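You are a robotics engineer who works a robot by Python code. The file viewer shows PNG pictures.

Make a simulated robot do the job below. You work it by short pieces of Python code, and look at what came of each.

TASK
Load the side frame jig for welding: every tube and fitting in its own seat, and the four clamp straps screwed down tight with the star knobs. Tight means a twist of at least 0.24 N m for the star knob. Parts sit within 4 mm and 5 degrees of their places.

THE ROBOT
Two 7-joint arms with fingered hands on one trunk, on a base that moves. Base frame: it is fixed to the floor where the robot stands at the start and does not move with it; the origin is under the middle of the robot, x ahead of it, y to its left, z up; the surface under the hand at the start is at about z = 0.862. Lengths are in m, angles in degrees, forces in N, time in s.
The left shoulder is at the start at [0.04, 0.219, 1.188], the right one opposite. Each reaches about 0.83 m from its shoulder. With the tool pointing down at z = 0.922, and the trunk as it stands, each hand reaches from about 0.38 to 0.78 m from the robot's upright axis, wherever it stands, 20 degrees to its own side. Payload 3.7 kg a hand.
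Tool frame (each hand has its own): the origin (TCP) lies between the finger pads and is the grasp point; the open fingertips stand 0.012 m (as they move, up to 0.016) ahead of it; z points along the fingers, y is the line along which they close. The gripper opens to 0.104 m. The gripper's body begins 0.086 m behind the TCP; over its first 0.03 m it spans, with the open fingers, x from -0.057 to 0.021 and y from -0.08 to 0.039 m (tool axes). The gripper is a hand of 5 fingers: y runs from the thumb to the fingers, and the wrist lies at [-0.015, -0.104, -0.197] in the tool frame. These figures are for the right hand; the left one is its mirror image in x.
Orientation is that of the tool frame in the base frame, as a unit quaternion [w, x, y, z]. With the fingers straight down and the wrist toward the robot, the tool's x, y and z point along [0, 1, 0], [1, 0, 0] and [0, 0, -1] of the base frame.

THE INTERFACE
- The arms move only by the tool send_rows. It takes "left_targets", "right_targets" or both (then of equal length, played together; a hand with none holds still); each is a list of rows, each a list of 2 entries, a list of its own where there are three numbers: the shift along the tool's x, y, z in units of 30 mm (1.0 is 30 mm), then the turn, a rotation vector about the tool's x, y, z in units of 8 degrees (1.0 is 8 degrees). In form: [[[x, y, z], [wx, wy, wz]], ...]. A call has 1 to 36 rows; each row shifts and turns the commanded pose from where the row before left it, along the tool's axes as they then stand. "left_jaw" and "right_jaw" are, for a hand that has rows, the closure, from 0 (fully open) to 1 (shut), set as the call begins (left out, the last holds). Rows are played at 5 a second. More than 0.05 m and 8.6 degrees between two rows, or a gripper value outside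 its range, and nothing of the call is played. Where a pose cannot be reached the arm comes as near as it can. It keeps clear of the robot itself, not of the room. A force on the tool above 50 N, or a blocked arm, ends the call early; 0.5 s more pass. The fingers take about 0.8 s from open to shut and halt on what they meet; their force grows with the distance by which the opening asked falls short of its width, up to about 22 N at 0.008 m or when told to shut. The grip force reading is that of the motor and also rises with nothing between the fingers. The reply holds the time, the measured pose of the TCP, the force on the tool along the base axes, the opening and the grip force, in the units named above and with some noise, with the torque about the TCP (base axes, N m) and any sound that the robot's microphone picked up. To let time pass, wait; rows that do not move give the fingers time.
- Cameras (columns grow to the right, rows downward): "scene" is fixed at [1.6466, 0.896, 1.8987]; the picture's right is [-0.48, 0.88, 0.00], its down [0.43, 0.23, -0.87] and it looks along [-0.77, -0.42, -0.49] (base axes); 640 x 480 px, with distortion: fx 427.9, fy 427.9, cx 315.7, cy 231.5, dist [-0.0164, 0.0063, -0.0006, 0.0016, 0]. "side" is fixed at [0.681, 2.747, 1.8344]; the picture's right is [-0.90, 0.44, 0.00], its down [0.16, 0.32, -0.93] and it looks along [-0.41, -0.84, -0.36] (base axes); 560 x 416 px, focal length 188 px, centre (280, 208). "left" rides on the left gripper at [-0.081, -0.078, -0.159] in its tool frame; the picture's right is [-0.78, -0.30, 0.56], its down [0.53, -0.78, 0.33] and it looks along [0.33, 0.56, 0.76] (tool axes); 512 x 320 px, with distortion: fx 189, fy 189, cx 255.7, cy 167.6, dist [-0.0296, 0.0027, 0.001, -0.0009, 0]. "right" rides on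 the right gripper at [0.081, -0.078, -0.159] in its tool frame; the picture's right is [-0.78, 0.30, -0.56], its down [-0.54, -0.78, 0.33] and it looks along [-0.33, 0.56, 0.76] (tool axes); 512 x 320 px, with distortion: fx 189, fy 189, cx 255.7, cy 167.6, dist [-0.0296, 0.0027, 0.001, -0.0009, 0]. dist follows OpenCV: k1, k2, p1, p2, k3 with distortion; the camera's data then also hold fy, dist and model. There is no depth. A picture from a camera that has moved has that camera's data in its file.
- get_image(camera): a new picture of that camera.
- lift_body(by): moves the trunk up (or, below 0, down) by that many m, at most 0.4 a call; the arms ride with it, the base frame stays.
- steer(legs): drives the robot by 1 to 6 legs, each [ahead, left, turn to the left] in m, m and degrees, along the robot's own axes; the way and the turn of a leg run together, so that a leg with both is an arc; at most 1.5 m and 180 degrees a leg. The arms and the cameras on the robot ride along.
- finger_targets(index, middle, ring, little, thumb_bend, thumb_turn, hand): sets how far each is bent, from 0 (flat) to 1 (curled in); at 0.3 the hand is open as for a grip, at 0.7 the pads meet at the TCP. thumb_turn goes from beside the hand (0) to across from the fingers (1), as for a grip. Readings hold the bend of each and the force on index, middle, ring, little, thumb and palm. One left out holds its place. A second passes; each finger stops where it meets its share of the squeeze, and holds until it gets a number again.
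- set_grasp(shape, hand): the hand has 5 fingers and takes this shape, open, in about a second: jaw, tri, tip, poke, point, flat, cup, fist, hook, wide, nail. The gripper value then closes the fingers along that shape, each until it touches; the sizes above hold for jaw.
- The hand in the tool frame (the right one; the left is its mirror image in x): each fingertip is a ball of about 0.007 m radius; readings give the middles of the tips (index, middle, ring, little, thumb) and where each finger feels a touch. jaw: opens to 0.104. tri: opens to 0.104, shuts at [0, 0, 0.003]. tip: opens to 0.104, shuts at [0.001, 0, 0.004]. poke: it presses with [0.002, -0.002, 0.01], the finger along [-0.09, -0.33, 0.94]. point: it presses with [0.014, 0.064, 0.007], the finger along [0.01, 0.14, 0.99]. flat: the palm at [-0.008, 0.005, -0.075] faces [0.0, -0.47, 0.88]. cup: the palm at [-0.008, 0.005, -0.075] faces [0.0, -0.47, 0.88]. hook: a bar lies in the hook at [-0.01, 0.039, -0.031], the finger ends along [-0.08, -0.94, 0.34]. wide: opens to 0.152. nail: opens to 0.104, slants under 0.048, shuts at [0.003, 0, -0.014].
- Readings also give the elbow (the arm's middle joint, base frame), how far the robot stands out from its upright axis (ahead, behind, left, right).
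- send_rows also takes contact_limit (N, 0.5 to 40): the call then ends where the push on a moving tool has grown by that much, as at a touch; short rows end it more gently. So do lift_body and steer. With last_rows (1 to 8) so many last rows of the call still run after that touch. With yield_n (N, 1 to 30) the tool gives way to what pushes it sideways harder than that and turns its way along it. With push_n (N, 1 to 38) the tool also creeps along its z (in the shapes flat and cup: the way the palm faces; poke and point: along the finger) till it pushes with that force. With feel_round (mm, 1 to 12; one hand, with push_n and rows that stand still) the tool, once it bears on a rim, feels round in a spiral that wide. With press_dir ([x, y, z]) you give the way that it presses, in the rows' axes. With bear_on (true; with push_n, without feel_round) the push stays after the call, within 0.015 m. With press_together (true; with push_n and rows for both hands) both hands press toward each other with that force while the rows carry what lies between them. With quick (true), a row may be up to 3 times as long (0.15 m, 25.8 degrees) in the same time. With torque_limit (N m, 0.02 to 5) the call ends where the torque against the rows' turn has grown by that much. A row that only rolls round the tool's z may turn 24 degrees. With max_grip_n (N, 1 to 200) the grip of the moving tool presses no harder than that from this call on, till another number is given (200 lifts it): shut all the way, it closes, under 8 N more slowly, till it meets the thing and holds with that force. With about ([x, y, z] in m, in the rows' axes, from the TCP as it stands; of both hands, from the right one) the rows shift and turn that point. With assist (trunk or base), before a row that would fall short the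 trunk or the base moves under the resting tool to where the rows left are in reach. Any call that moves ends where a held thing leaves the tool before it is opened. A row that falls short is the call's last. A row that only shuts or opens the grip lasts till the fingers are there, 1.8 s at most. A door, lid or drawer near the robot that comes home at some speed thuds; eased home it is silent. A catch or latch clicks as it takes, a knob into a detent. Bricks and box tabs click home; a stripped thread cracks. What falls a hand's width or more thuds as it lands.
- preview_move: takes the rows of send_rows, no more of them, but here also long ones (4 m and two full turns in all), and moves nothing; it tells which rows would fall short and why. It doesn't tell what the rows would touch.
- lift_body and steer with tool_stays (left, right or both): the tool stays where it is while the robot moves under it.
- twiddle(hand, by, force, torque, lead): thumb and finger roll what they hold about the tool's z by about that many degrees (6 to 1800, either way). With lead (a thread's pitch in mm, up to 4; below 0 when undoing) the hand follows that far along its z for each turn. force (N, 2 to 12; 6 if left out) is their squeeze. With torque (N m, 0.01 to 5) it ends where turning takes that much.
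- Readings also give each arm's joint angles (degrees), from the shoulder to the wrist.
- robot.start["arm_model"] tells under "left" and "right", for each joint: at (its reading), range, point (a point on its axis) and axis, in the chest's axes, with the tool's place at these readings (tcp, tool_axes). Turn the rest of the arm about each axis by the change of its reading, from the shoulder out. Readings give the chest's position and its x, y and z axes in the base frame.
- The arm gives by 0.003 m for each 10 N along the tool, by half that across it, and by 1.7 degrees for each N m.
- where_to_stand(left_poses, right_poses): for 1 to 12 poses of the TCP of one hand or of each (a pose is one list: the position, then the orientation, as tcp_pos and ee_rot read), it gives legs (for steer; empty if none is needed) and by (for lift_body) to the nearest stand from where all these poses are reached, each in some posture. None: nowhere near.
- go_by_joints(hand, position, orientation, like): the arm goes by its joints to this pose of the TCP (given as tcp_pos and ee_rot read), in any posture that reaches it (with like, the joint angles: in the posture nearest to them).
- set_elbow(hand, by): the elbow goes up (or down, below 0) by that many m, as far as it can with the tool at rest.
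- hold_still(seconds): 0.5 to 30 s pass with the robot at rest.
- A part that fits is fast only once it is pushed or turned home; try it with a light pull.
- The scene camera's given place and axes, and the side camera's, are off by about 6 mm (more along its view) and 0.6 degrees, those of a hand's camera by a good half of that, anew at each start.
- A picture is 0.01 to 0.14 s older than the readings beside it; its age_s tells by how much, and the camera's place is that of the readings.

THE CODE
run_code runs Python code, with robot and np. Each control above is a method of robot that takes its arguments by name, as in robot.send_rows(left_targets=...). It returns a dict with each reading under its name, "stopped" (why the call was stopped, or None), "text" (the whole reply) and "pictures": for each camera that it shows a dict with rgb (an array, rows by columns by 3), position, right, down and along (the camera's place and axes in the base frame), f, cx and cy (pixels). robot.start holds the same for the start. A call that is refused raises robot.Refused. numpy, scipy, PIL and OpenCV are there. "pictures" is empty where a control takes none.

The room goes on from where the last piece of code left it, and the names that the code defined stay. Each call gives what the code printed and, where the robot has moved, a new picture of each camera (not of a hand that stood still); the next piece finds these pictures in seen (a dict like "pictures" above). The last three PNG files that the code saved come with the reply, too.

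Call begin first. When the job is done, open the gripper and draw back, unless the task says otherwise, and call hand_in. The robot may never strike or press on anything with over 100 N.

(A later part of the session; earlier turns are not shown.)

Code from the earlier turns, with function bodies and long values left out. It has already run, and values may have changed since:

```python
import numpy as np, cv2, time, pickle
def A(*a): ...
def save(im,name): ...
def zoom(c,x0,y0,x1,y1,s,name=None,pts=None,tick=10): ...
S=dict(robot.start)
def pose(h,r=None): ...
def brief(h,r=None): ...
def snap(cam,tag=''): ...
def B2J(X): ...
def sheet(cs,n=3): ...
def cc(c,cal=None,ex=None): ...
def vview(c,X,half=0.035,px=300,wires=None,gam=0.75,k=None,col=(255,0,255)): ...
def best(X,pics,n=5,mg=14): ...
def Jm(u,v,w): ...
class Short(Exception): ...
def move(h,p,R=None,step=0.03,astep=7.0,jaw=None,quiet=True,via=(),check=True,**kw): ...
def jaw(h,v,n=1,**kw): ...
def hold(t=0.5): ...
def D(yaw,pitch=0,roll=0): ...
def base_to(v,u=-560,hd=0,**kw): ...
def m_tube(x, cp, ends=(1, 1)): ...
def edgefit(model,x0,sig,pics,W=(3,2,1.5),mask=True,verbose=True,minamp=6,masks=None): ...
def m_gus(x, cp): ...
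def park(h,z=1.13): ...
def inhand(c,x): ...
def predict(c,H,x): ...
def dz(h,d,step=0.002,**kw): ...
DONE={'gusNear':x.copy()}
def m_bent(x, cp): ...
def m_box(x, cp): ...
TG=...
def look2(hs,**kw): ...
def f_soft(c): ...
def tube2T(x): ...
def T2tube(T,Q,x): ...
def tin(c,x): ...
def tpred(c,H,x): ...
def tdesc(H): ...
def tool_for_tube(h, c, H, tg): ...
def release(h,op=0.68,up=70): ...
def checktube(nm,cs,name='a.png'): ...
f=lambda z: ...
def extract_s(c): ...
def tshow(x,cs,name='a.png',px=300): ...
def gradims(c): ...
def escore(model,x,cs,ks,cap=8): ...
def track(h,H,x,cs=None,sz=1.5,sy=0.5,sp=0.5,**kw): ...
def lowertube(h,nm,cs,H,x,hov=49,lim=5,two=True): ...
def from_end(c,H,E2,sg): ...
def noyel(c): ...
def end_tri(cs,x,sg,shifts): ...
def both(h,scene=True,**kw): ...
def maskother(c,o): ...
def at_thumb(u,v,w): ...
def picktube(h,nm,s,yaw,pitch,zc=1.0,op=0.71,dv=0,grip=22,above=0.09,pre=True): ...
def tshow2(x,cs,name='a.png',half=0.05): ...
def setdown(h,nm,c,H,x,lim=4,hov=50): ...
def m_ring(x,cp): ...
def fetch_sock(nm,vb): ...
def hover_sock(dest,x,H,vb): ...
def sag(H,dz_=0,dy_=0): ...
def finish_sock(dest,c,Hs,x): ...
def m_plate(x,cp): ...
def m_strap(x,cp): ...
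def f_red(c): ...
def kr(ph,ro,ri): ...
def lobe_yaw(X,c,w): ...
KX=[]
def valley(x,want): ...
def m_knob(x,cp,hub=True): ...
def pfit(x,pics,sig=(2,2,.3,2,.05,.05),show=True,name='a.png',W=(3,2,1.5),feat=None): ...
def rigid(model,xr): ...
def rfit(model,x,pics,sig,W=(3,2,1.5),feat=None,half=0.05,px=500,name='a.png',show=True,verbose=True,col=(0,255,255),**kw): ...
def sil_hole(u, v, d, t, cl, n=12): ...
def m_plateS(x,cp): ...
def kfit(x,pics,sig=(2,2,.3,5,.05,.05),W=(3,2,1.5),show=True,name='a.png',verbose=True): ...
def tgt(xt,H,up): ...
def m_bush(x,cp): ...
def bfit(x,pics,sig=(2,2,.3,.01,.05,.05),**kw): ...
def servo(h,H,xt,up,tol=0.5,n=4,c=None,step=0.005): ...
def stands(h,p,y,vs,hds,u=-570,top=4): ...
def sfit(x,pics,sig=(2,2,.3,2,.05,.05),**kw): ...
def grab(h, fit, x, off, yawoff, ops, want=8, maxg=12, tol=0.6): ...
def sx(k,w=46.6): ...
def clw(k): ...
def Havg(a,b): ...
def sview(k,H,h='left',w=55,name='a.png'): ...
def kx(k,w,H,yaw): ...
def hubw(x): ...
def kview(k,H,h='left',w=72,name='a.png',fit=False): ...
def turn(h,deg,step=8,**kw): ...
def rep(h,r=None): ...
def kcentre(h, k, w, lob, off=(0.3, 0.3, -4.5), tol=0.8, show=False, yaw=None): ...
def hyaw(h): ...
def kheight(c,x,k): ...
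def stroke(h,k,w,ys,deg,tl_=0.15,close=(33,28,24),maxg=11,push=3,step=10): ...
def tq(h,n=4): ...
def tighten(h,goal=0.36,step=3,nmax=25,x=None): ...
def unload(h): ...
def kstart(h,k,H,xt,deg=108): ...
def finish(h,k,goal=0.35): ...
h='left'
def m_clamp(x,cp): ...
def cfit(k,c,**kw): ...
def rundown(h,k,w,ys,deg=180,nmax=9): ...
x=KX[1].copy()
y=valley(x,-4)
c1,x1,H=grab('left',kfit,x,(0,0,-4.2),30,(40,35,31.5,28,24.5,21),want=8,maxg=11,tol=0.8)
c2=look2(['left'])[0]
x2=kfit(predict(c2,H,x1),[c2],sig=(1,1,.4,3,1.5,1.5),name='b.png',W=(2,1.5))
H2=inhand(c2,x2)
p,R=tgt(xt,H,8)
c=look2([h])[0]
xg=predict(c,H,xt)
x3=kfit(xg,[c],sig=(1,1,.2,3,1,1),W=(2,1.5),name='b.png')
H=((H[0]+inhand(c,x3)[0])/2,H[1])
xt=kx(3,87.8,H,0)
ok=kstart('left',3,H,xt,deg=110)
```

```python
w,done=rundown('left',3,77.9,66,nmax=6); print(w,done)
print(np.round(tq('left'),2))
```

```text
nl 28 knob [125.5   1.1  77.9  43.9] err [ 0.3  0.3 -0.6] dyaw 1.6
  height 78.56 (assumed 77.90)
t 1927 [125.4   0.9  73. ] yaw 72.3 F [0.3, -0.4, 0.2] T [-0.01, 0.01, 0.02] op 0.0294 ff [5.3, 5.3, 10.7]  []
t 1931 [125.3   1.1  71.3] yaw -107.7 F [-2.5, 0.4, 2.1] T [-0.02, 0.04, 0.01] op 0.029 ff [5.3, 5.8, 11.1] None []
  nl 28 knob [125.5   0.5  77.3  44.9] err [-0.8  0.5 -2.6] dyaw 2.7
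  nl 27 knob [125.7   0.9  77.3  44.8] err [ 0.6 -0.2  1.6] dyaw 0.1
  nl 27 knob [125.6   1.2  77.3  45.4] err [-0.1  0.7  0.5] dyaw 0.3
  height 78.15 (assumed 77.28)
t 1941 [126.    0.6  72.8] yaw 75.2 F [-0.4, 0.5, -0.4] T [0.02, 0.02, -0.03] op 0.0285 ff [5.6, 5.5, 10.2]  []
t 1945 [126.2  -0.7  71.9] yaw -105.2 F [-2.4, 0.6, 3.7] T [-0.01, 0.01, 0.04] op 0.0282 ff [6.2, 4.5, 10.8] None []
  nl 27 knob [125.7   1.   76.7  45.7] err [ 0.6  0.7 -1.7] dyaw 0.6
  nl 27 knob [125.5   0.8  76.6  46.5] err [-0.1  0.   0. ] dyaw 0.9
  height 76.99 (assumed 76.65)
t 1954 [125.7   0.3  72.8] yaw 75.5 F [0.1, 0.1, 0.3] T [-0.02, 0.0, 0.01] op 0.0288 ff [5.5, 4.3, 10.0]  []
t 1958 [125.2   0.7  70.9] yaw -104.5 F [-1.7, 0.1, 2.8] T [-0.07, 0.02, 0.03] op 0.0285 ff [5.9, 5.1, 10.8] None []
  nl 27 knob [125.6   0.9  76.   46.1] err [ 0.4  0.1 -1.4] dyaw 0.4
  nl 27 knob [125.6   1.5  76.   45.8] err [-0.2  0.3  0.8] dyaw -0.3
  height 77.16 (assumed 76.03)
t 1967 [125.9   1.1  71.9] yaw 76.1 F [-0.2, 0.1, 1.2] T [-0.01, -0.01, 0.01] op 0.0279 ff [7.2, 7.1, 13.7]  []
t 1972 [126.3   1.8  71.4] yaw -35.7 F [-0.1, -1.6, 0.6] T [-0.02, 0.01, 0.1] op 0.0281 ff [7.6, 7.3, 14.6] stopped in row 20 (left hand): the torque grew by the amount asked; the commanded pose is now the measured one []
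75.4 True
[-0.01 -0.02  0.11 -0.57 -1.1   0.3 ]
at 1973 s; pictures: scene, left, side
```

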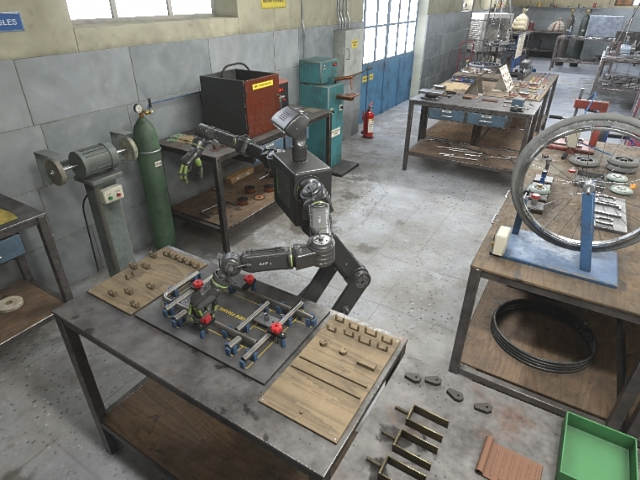

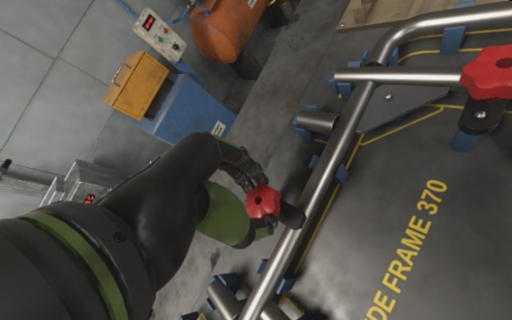

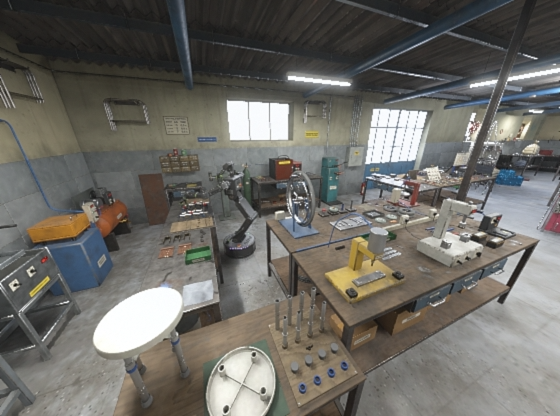

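```python
t,xb=finish('left',3)
if t[2]>0.32:
    unload('left'); c=look2(['left'])[0]; xk=kfit(xb,[c],sig=(1,1,.3,8,.05,.05)); DONE['knob3']=xk
```

```text
fit [126.24   0.51  75.53 -62.39  -0.     0.  ] n 52 med 0.15
yaw -38.3 Tz 0.147 [ 0.03  0.02  0.15  1.   -1.07  0.5 ] [11.5, 10.9, 21.2] 0.0266  []
yaw -41.7 Tz 0.163 [ 0.01  0.    0.16  1.1  -0.3   0.47] [11.9, 10.5, 21.1] 0.0266  []
yaw -44.4 Tz 0.190 [-0.04  0.03  0.19 -0.67 -1.03  0.53] [11.5, 10.2, 21.5] 0.0266  []
yaw -47.7 Tz 0.187 [0.04 0.03 0.19 0.67 0.2  0.63] [11.8, 10.2, 21.5] 0.0266  []
yaw -50.5 Tz 0.203 [-0.01  0.05  0.2  -1.47 -1.63  0.67] [11.8, 9.9, 21.6] 0.0265  []
yaw -53.5 Tz 0.203 [-0.    0.03  0.2   0.83 -0.57  0.2 ] [12.0, 10.3, 21.2] 0.0265  []
yaw -56.5 Tz 0.217 [-0.02  0.04  0.22 -1.37 -1.3   0.03] [12.0, 9.9, 21.8] 0.0265  []
yaw -59.7 Tz 0.230 [-0.01  0.04  0.23 -1.67 -1.87  0.33] [12.2, 10.1, 21.6] 0.0266  []
yaw -62.3 Tz 0.263 [-0.    0.01  0.26 -1.93 -1.73  0.43] [12.4, 10.0, 22.0] 0.0266  []
yaw -65.2 Tz 0.263 [-0.01 -0.02  0.26 -0.3  -0.77  0.53] [11.7, 10.4, 21.9] 0.0257  []
yaw -68.2 Tz 0.273 [-0.05 -0.01  0.27 -1.57 -0.5   0.8 ] [11.8, 10.2, 22.0] 0.0262  []
yaw -71.1 Tz 0.307 [-0.02 -0.03  0.31 -1.87 -0.73  0.33] [12.1, 10.3, 22.1] 0.0262  []
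yaw -74.2 Tz 0.293 [-0.05  0.    0.29 -1.2  -3.13  0.4 ] [12.3, 10.8, 21.1] 0.0255  []
yaw -77.2 Tz 0.303 [-0.04  0.02  0.3  -1.3  -2.4   0.  ] [12.3, 10.2, 21.6] 0.0254  []
yaw -80.3 Tz 0.327 [-0.04  0.01  0.33 -1.57 -1.53  0.1 ] [12.6, 10.3, 21.5] 0.0254  []
yaw -83.3 Tz 0.330 [-0.03  0.02  0.33 -0.77 -3.03  0.57] [12.6, 10.5, 21.1] 0.0255  []
yaw -86.1 Tz 0.357 [-0.02  0.02  0.36 -1.17 -3.23 -0.13] [12.2, 11.0, 21.5] 0.0254  []
held [-0.03   0.007  0.362 -1.717 -2.567  0.067]
fit [ 126.13   -0.19   75.6  -108.12    0.      0.  ] n 54 med 0.26
hand -50.35413215449287 knob -45.734828250155374
[-0.03  0.01  0.17 -3.57 -2.07 -0.03]
zero [-0.012  0.012  0.002 -0.04   0.06  -0.44 ]
fit [ 126.1    -0.01   75.7  -108.45    0.      0.  ] n 108 med 0.18
at 2010 s; pictures: scene, left, side, b.png, a.png
```

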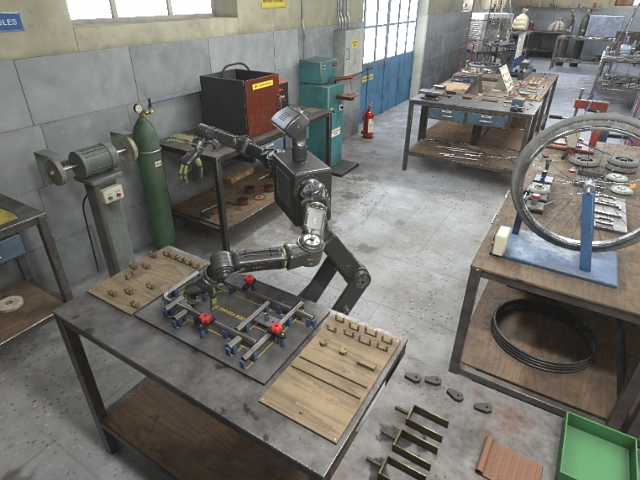

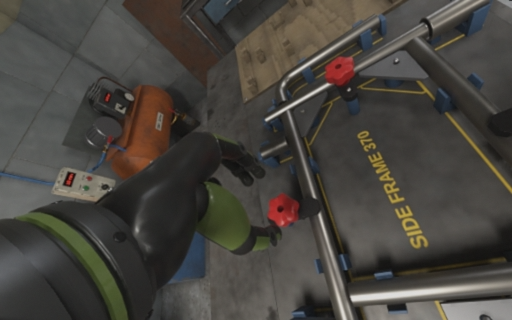

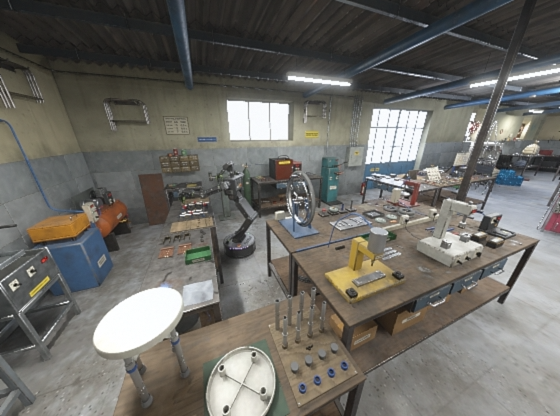

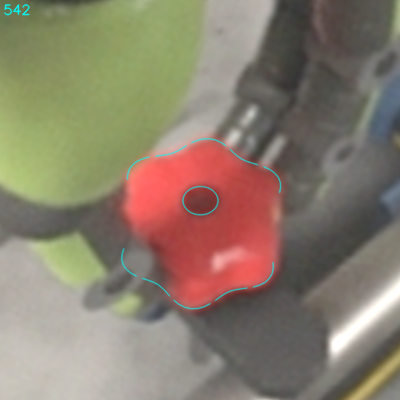

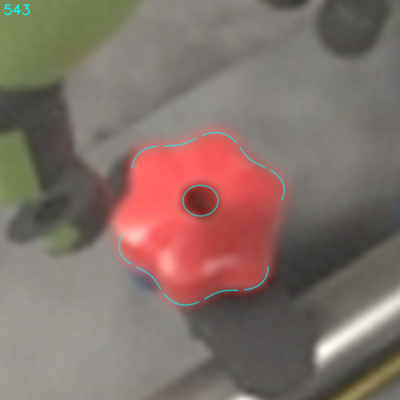

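```python
move(h,Jm(90,0,165),D(-20),via=[(Jm(126,0,160),D(-70))])
base_to(-20,u=-575,hd=0)
FP=[]
for (u,v,w,y) in [(60,290,125,-20),(130,200,120,0),(-40,300,125,0),(-60,200,125,10),(90,110,120,10),(-20,60,130,0)]:
    try:
        move('left',Jm(u,v,w),D(y)); FP.append(look2(['left'])[0]); noyel(FP[-1]); print(FP[-1]['id'],FP[-1]['nl'])
    except Short as e: print('short',(u,v),str(e)[:80])
move('left',Jm(-40,250,170),D(0)); park('left')
for (u,v,w,y) in [(-60,-310,130,15),(60,-290,125,15),(130,-200,120,10),(60,-130,125,0),(-70,-200,125,0),(100,40,125,30)]:
    try:
        move('right',Jm(u,v,w),D(y)); FP.append(look2(['right'])[0]); noyel(FP[-1]); print(FP[-1]['id'],FP[-1]['nl'])
    except Short as e: print('short',(u,v),str(e)[:80])
move('right',Jm(-20,-150,180),D(15)); park('right')
FP+=both('left',scene=False)
print([ (c['id'],c['nl']) for c in FP])
save(sheet(FP[:12],3),'a.png')
```

```text
base [-576.  -22.] 0.2 None
544 94
545 62
546 84
547 84
548 58
549 29
550 59
551 97
552 38
553 62
554 63
555 65
[(544, 94), (545, 62), (546, 84), (547, 84), (548, 58), (549, 29), (550, 59), (551, 97), (552, 38), (553, 62), (554, 63), (555, 65), (556, 0), (557, 0)]
at 2052 s; pictures: scene, right, left, side, a.png
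```

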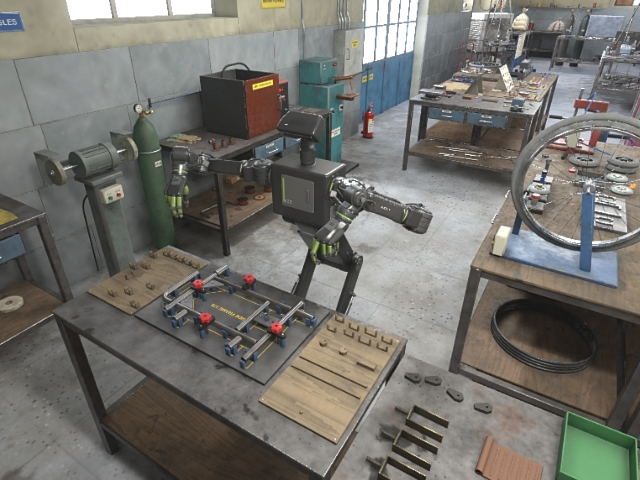

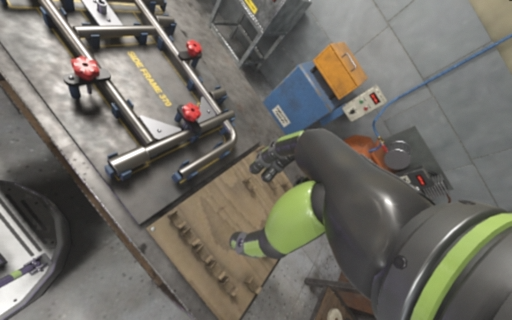

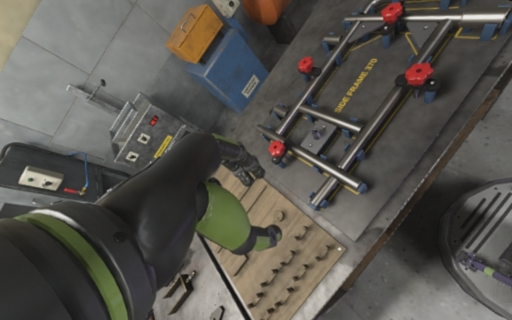

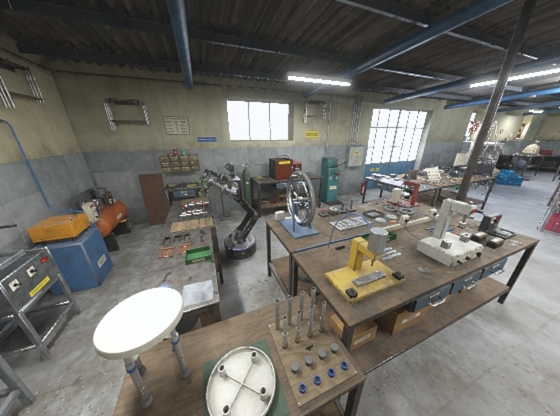

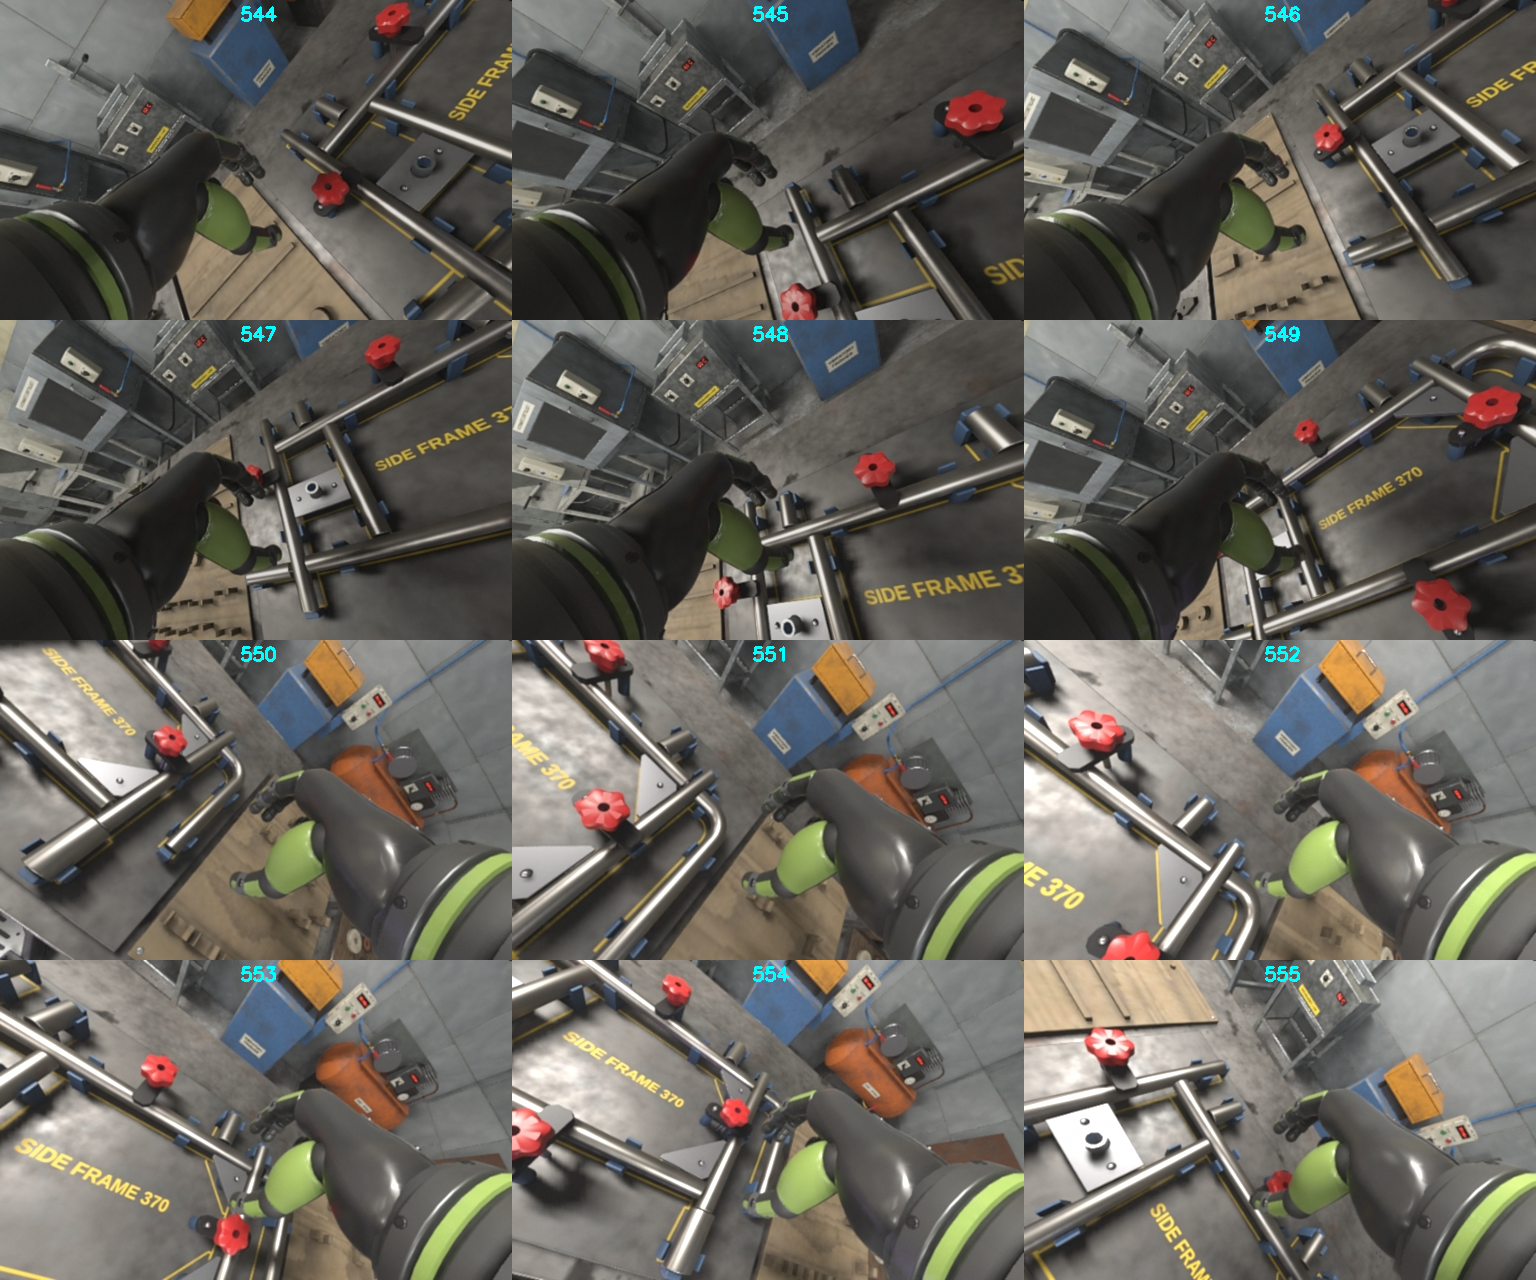

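```python
FQ=FP[:12]
for nm in ['back','post','caster','rail1','rail2','brace','sockL','sockR','lever']:
    x=np.array(edgefit(m_tube,TG[nm],(1.5,1.5,0.8,2 if TG[nm][6]<100 else 0.5,1 if TG[nm][6]<100 else 0.3,0,0),FQ,feat=f_soft,minamp=3,W=(2,1.5,1.5),verbose=False)); print(nm,'off',np.round(x-TG[nm],1)[:5])
rows=[]
for nm in ['sockL','sockR','lever','caster']:
    x=TG[nm]; X=Jm(*x[:3])
    ims=[vview(c,X,0.055,370,m_tube(x,cc(c)['position']),col=(0,255,255))[0] for c in best(X,FQ,4,mg=20)]
    while len(ims)<4: ims.append(np.zeros((370,370,3),np.uint8))
    rows.append(np.hstack(ims))
save(np.vstack(rows),'a.png')
print({k:np.round(v[:6],1).tolist() for k,v in DONE.items()})
```

```text
back off [-1.2 -0.1  0.4 -0.  -0.2]
post off [ 0.8  0.1  0.1  0.3 -0.1]
caster off [-0.2 -0.2  0.7 -0.1 -0. ]
rail1 off [ 0.4 -0.1  0.2 -0.1  0.3]
rail2 off [-0.3  0.7  0.9 -0.1  0. ]
brace off [ 0.2 -0.6  0.1  0.1  0.1]
sockL off [ 0.8  0.9 -0.2 -2.4 -1. ]
sockR off [-1.1 -0.3  0.6  0.9  0.3]
lever off [-0.3  0.9 -0.6 -0.2  1.7]
{'gusNear': [-72.9, -159.4, 30.5, -0.9, 0.0, 0.0], 'gusFar': [68.0, -159.7, 30.3, 90.3, 0.0, 0.0], 'bent': [96.8, -261.0, 28.4, 0.3, 0.1, 1.7], 'brace': [-1.9, 100.3, 27.5, 0.4, 0.0, 22.0], 'rail1': [-102.3, 8.0, 27.2, 90.2, 0.2, 22.0], 'back': [11.6, 205.1, 27.8, -0.1, -0.1, 22.0], 'post': [7.3, -189.9, 27.4, 0.2, 0.0, 22.0], 'rail2': [97.4, 9.6, 27.9, 89.8, -0.4, 22.0], 'lever': [-103.4, 254.4, 27.1, 88.1, 0.1, 22.0], 'caster': [-152.9, -188.6, 27.2, -1.2, 1.4, 32.0], 'sockR': [137.5, -120.2, 27.4, 1.0, -0.0, 25.0], 'sockL': [134.6, 131.1, 27.3, -2.6, 0.1, 25.0], 'plate': [-12.4, 153.5, 30.4, -0.5, 0.6, 0.5], 'bush': [-12.3, 152.6, 51.8, 0.0, -1.6, -0.6], 'strap2': [37.0, 233.8, 48.1, -90.1, -0.0, -1.5], 'strap4': [-1.9, -161.5, 47.3, -89.2, -0.1, -2.0], 'knob2':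 [38.2, 233.6, 75.6, -76.4, 0.0, -0.0], 'knob4': [-2.0, -161.9, 75.7, -110.5, 0.0, -0.0], 'strap3': [125.3, 0.3, 47.7, 181.2, -0.3, 0.1], 'strap1': [-130.4, -19.7, 48.0, 2.1, -0.2, -0.3], 'knob1': [-130.1, -19.4, 76.0, -104.5, -0.0, -0.0], 'knob3': [126.1, -0.0, 75.7, -108.5, 0.0, 0.0]}
at 2052 s; pictures: a.png
```

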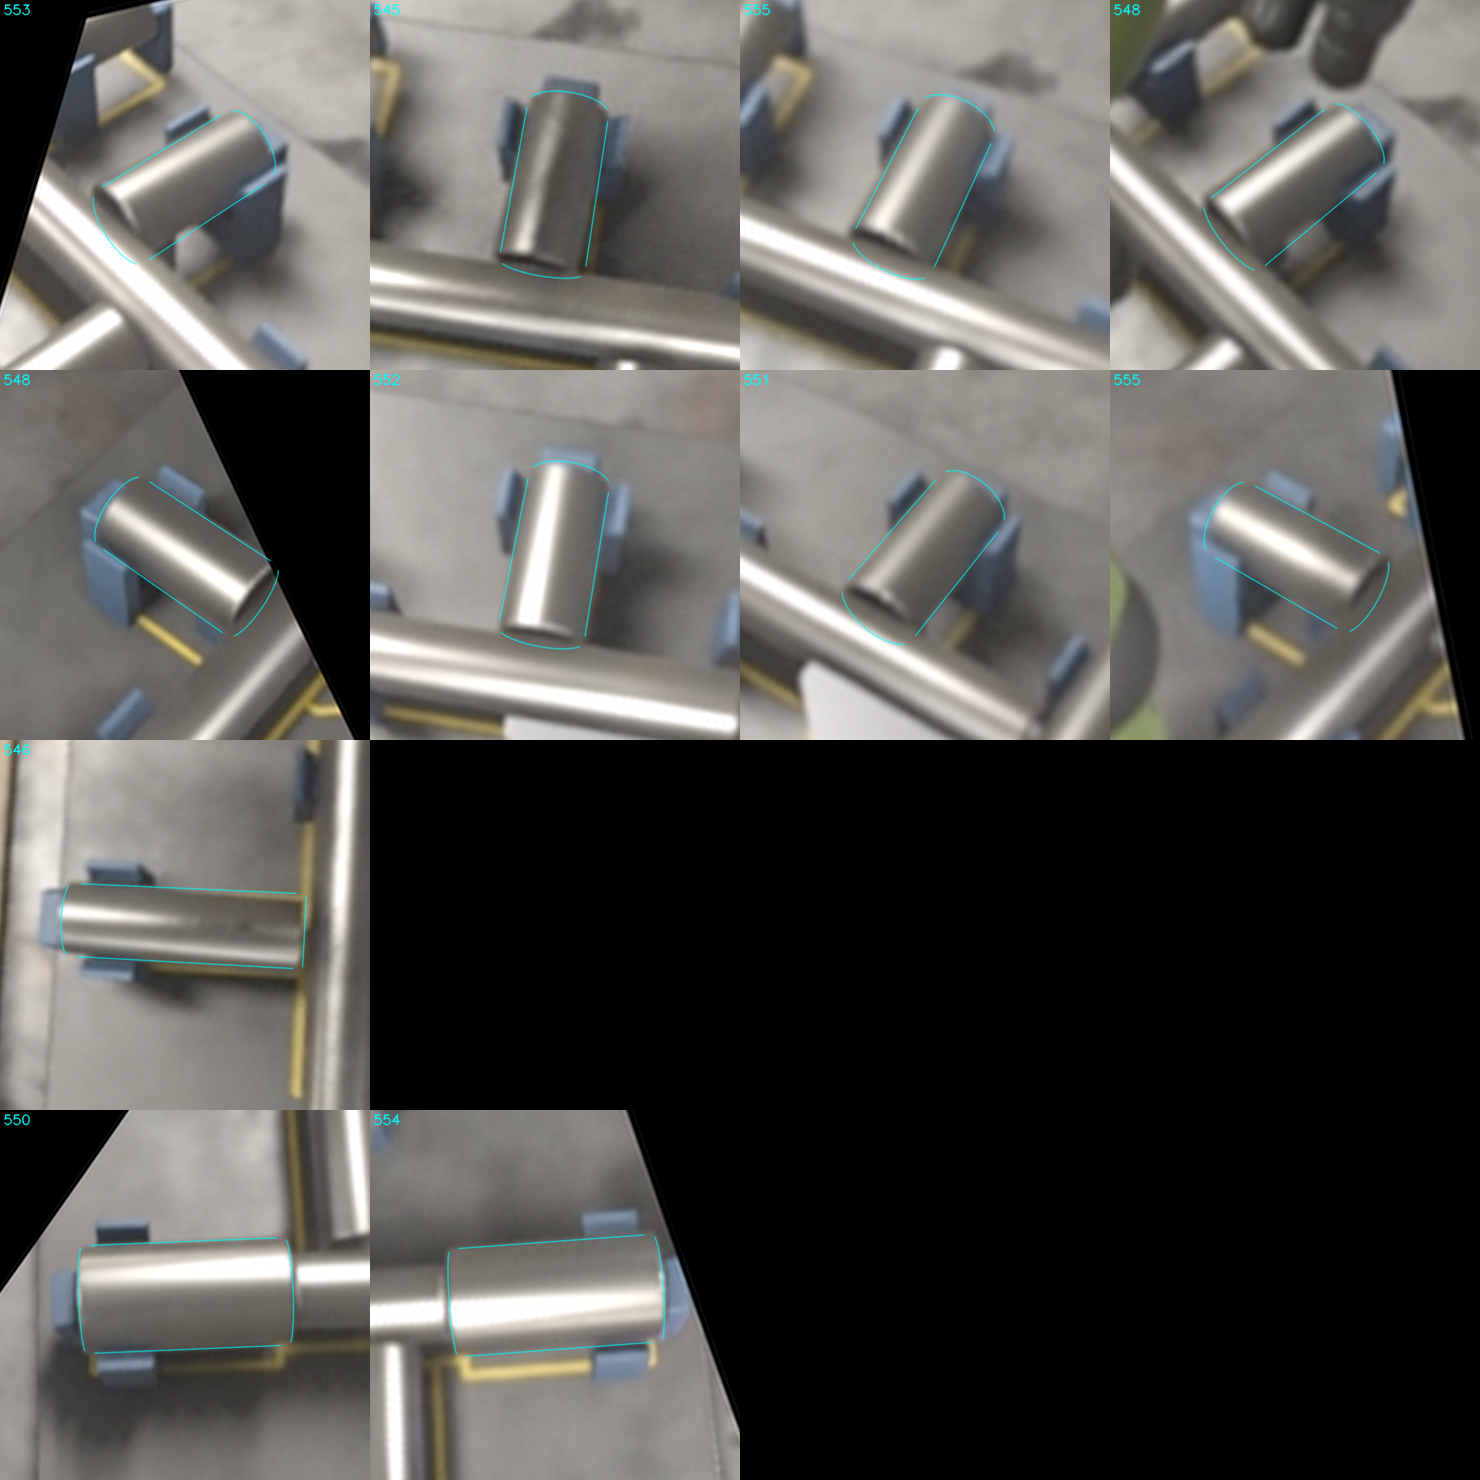

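```python
xb_=np.array(edgefit(m_bent,np.array(TG['bent'],float),(1.5,1.5,0.8,0.5,0.5,0.5,.01,.01,.01),FQ,feat=f_soft,minamp=3,W=(2,1.5,1.5),verbose=False)); print('bent off',np.round(xb_-TG['bent'],1)[:6])
ims=[]
def row(model,x,X,half,n=2):
    return [vview(c,X,half,370,model(x,cc(c)['position']),col=(0,255,255))[0] for c in best(X,FQ,n,mg=25)]
ims+=row(m_bent,np.array(TG['bent'],float),Jm(20,-250,27),0.13)
for g in ('gusNear','gusFar'): ims+=row(m_gus,np.array(DONE[g]),Jm(*DONE[g][:3]),0.06,1)
ims+=row(lambda x,cp:m_plate(DONE['plate'],cp)+m_bush(x,cp)[:4],np.array([-12.35,153.5,51.5,0,0,0,18,11.6,27]),Jm(-12,153,35),0.06,4)
for k in (1,2,3,4):
    x=DONE['knob%d'%k]; pics=best(Jm(*x[:3]),FQ,4,mg=28)
    y=kfit(x,pics,sig=(1,1,1,6,.5,.5),show=False,verbose=False); print('knob',k,np.round(y[:6],1),'turned since %.1f'%(y[3]-x[3]))
    ims+=row(lambda q,cp:m_strap(sx(k,48),cp)[:-2]+m_knob(x,cp),x,Jm(x[0],x[1],52),0.06,2)
while len(ims)%4: ims.append(np.zeros((370,370,3),np.uint8))
save(np.vstack([np.hstack(ims[i:i+4]) for i in range(0,len(ims),4)]),'a.png')
```

```text
bent off [0.2 0.6 0.6 0.4 0.2 0.5]
knob 1 [-130.   -19.5   77.4 -104.5    0.1   -0.1] turned since -0.0
knob 2 [ 37.7 233.5  76.5 -76.2  -0.3   0. ] turned since 0.3
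knob 3 [ 125.8    0.6   76.2 -107.9   -0.3   -0.1] turned since 0.6
knob 4 [  -2.1 -161.6   76.  -110.4   -0.1   -0.4] turned since 0.1
at 2052 s; pictures: a.png
```

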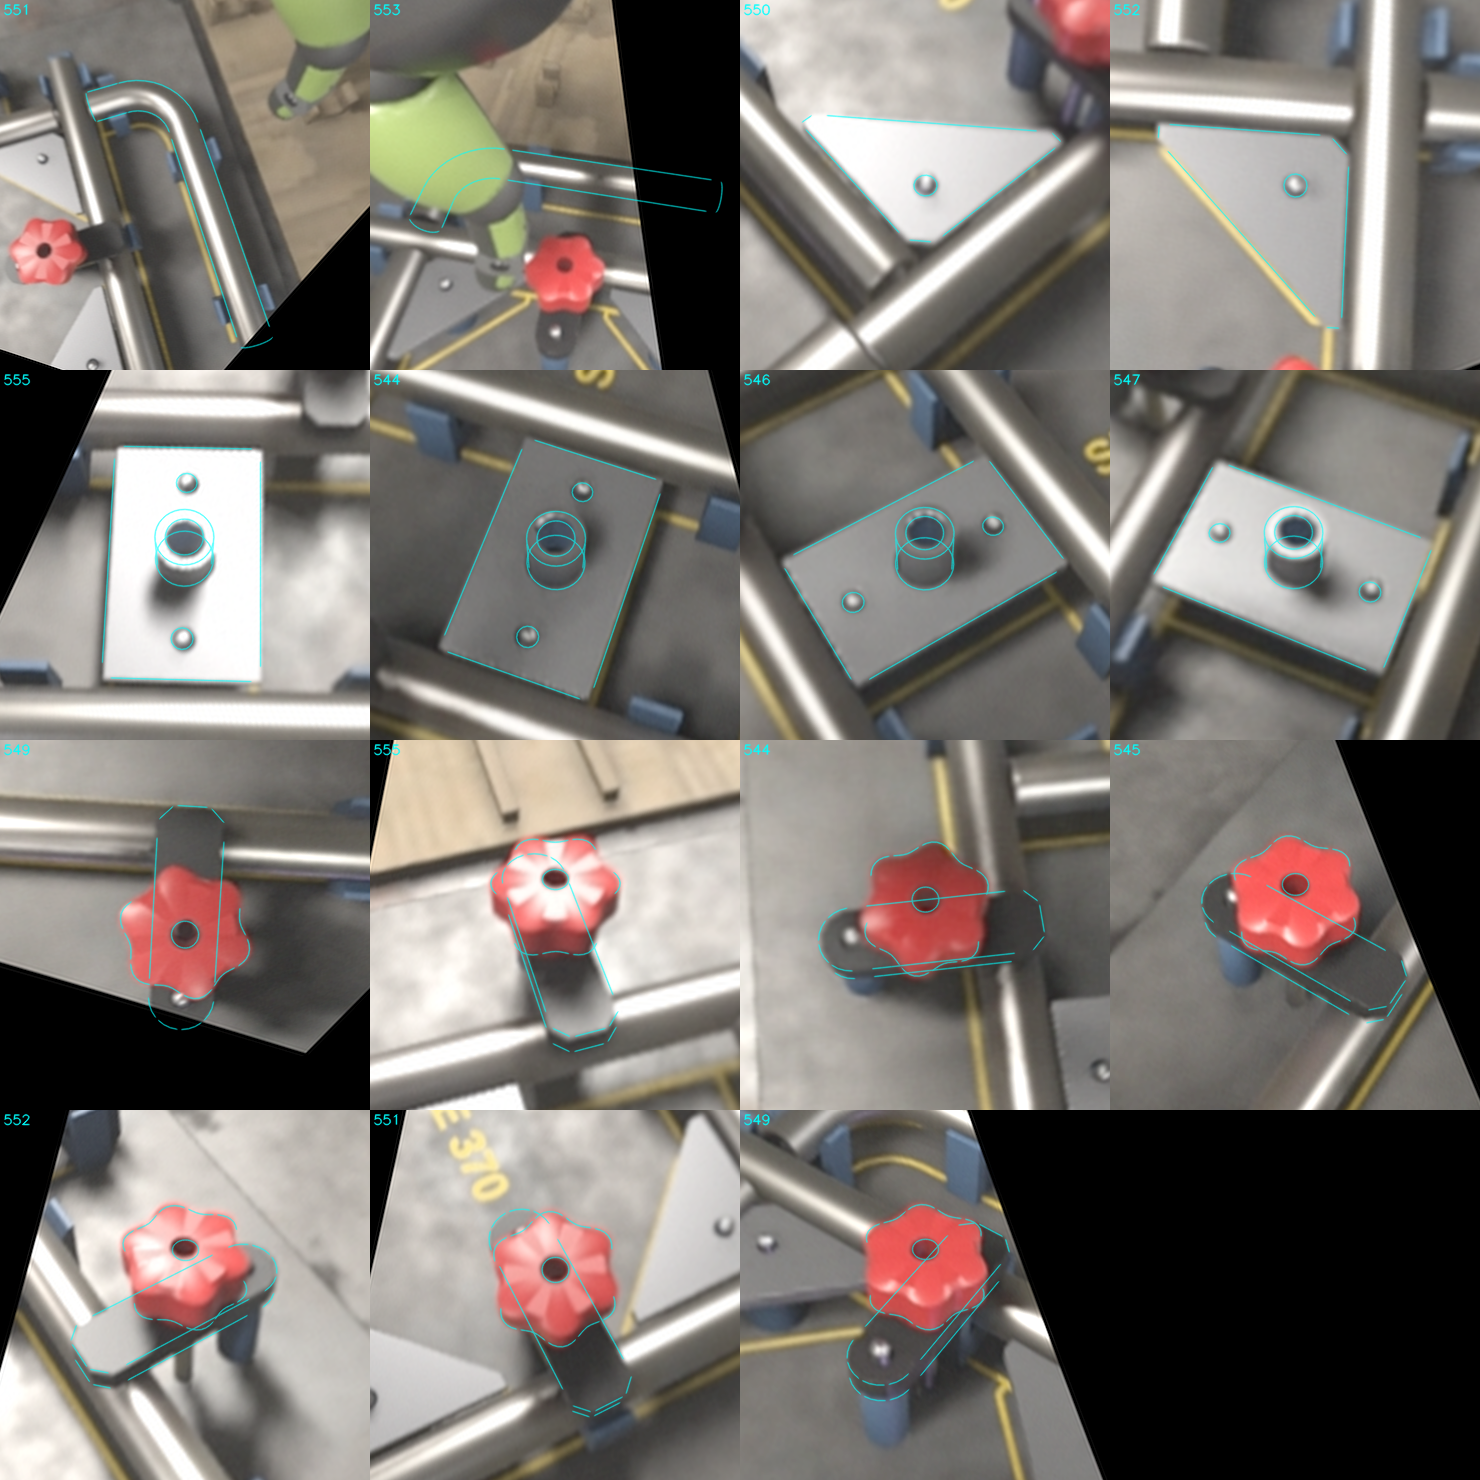

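```python
jaw('left',0.0,3,max_grip_n=200); jaw('right',0.0,3,max_grip_n=200)
base_to(-20,u=-690,hd=0)
r=hold(2); print(brief('left')); print(brief('right')); print(np.round(B2J(pose('left')[0])*1000),np.round(B2J(pose('right')[0])*1000))
s=snap('scene'); save(zoom(s,80,230,420,450,4),'a.png')
```

```text
base [-691.  -19.] -0.1 None
left p=[0.4595 0.3752 1.1301] z=[ 0.001  0.003 -1.   ] y=[ 0.882 -0.472 -0.001] F=[0.4, 0.2, -0.4] T=[-0.02, 0.0, -0.04] open=0.0983 grip=0.1 stop=None
right p=[ 0.4229 -0.2857  1.1275] z=[ 0.003  0.001 -1.   ] y=[0.931 0.366 0.003] F=[0.0, 1.7, 1.3] T=[-0.03, 0.0, 0.01] open=0.0965 grip=0.0 stop=None
[-259.  311.  267.] [-257. -351.  265.]
at 2069 s; pictures: scene, right, left, side, a.png
```

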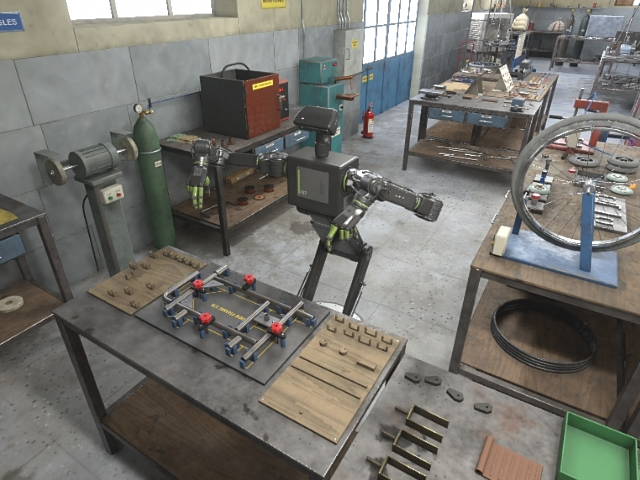

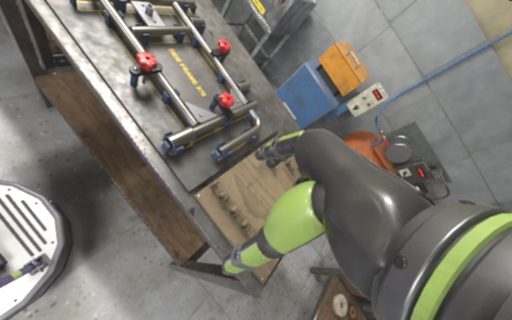

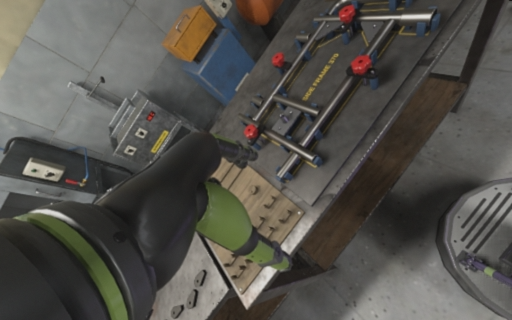

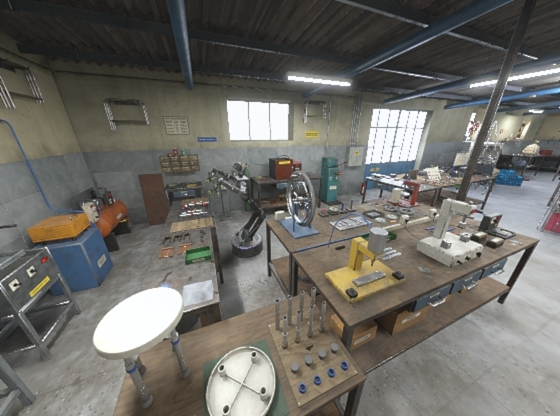

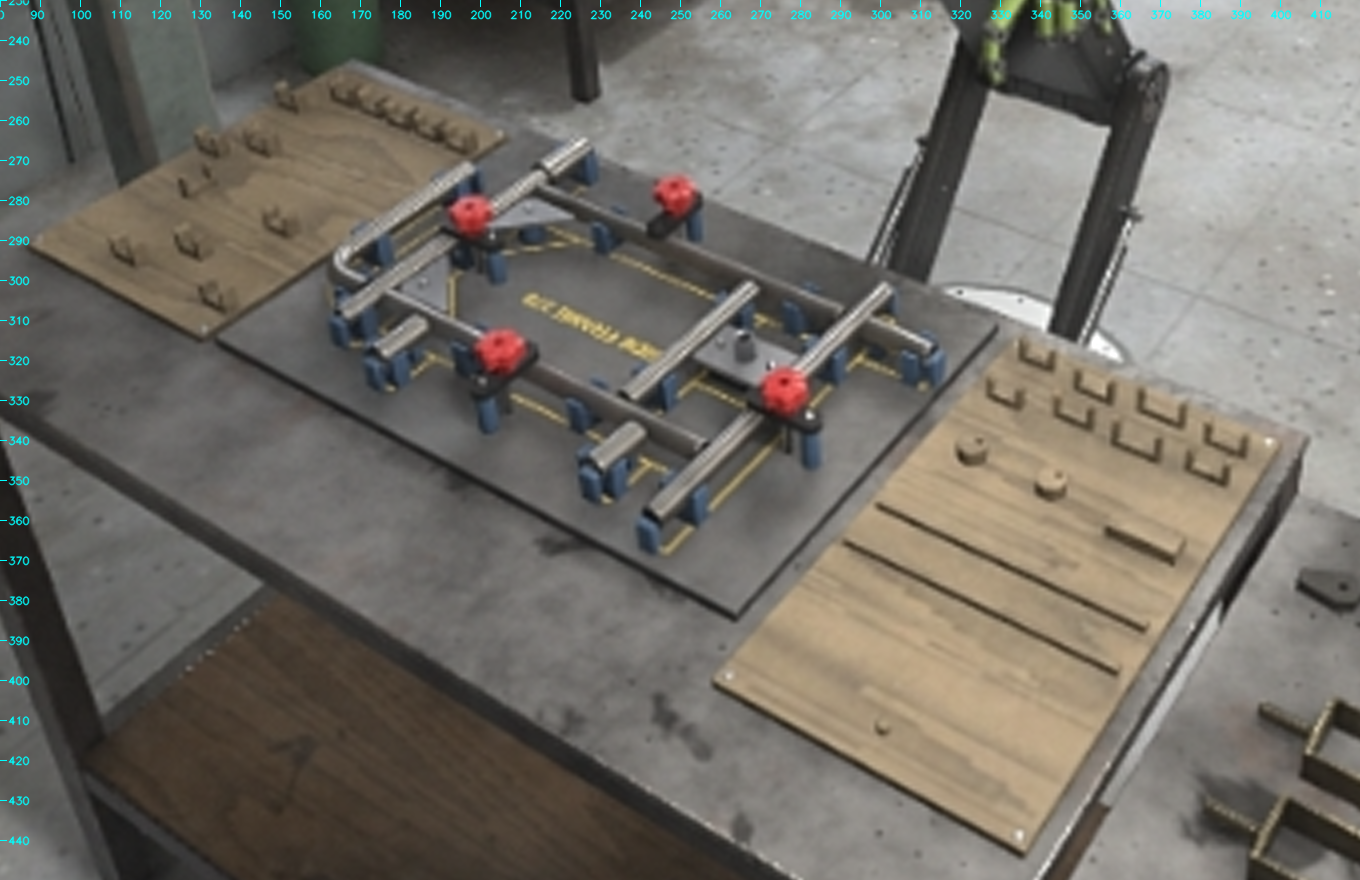

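Request:
hand_in()

```text
Handed in.
```

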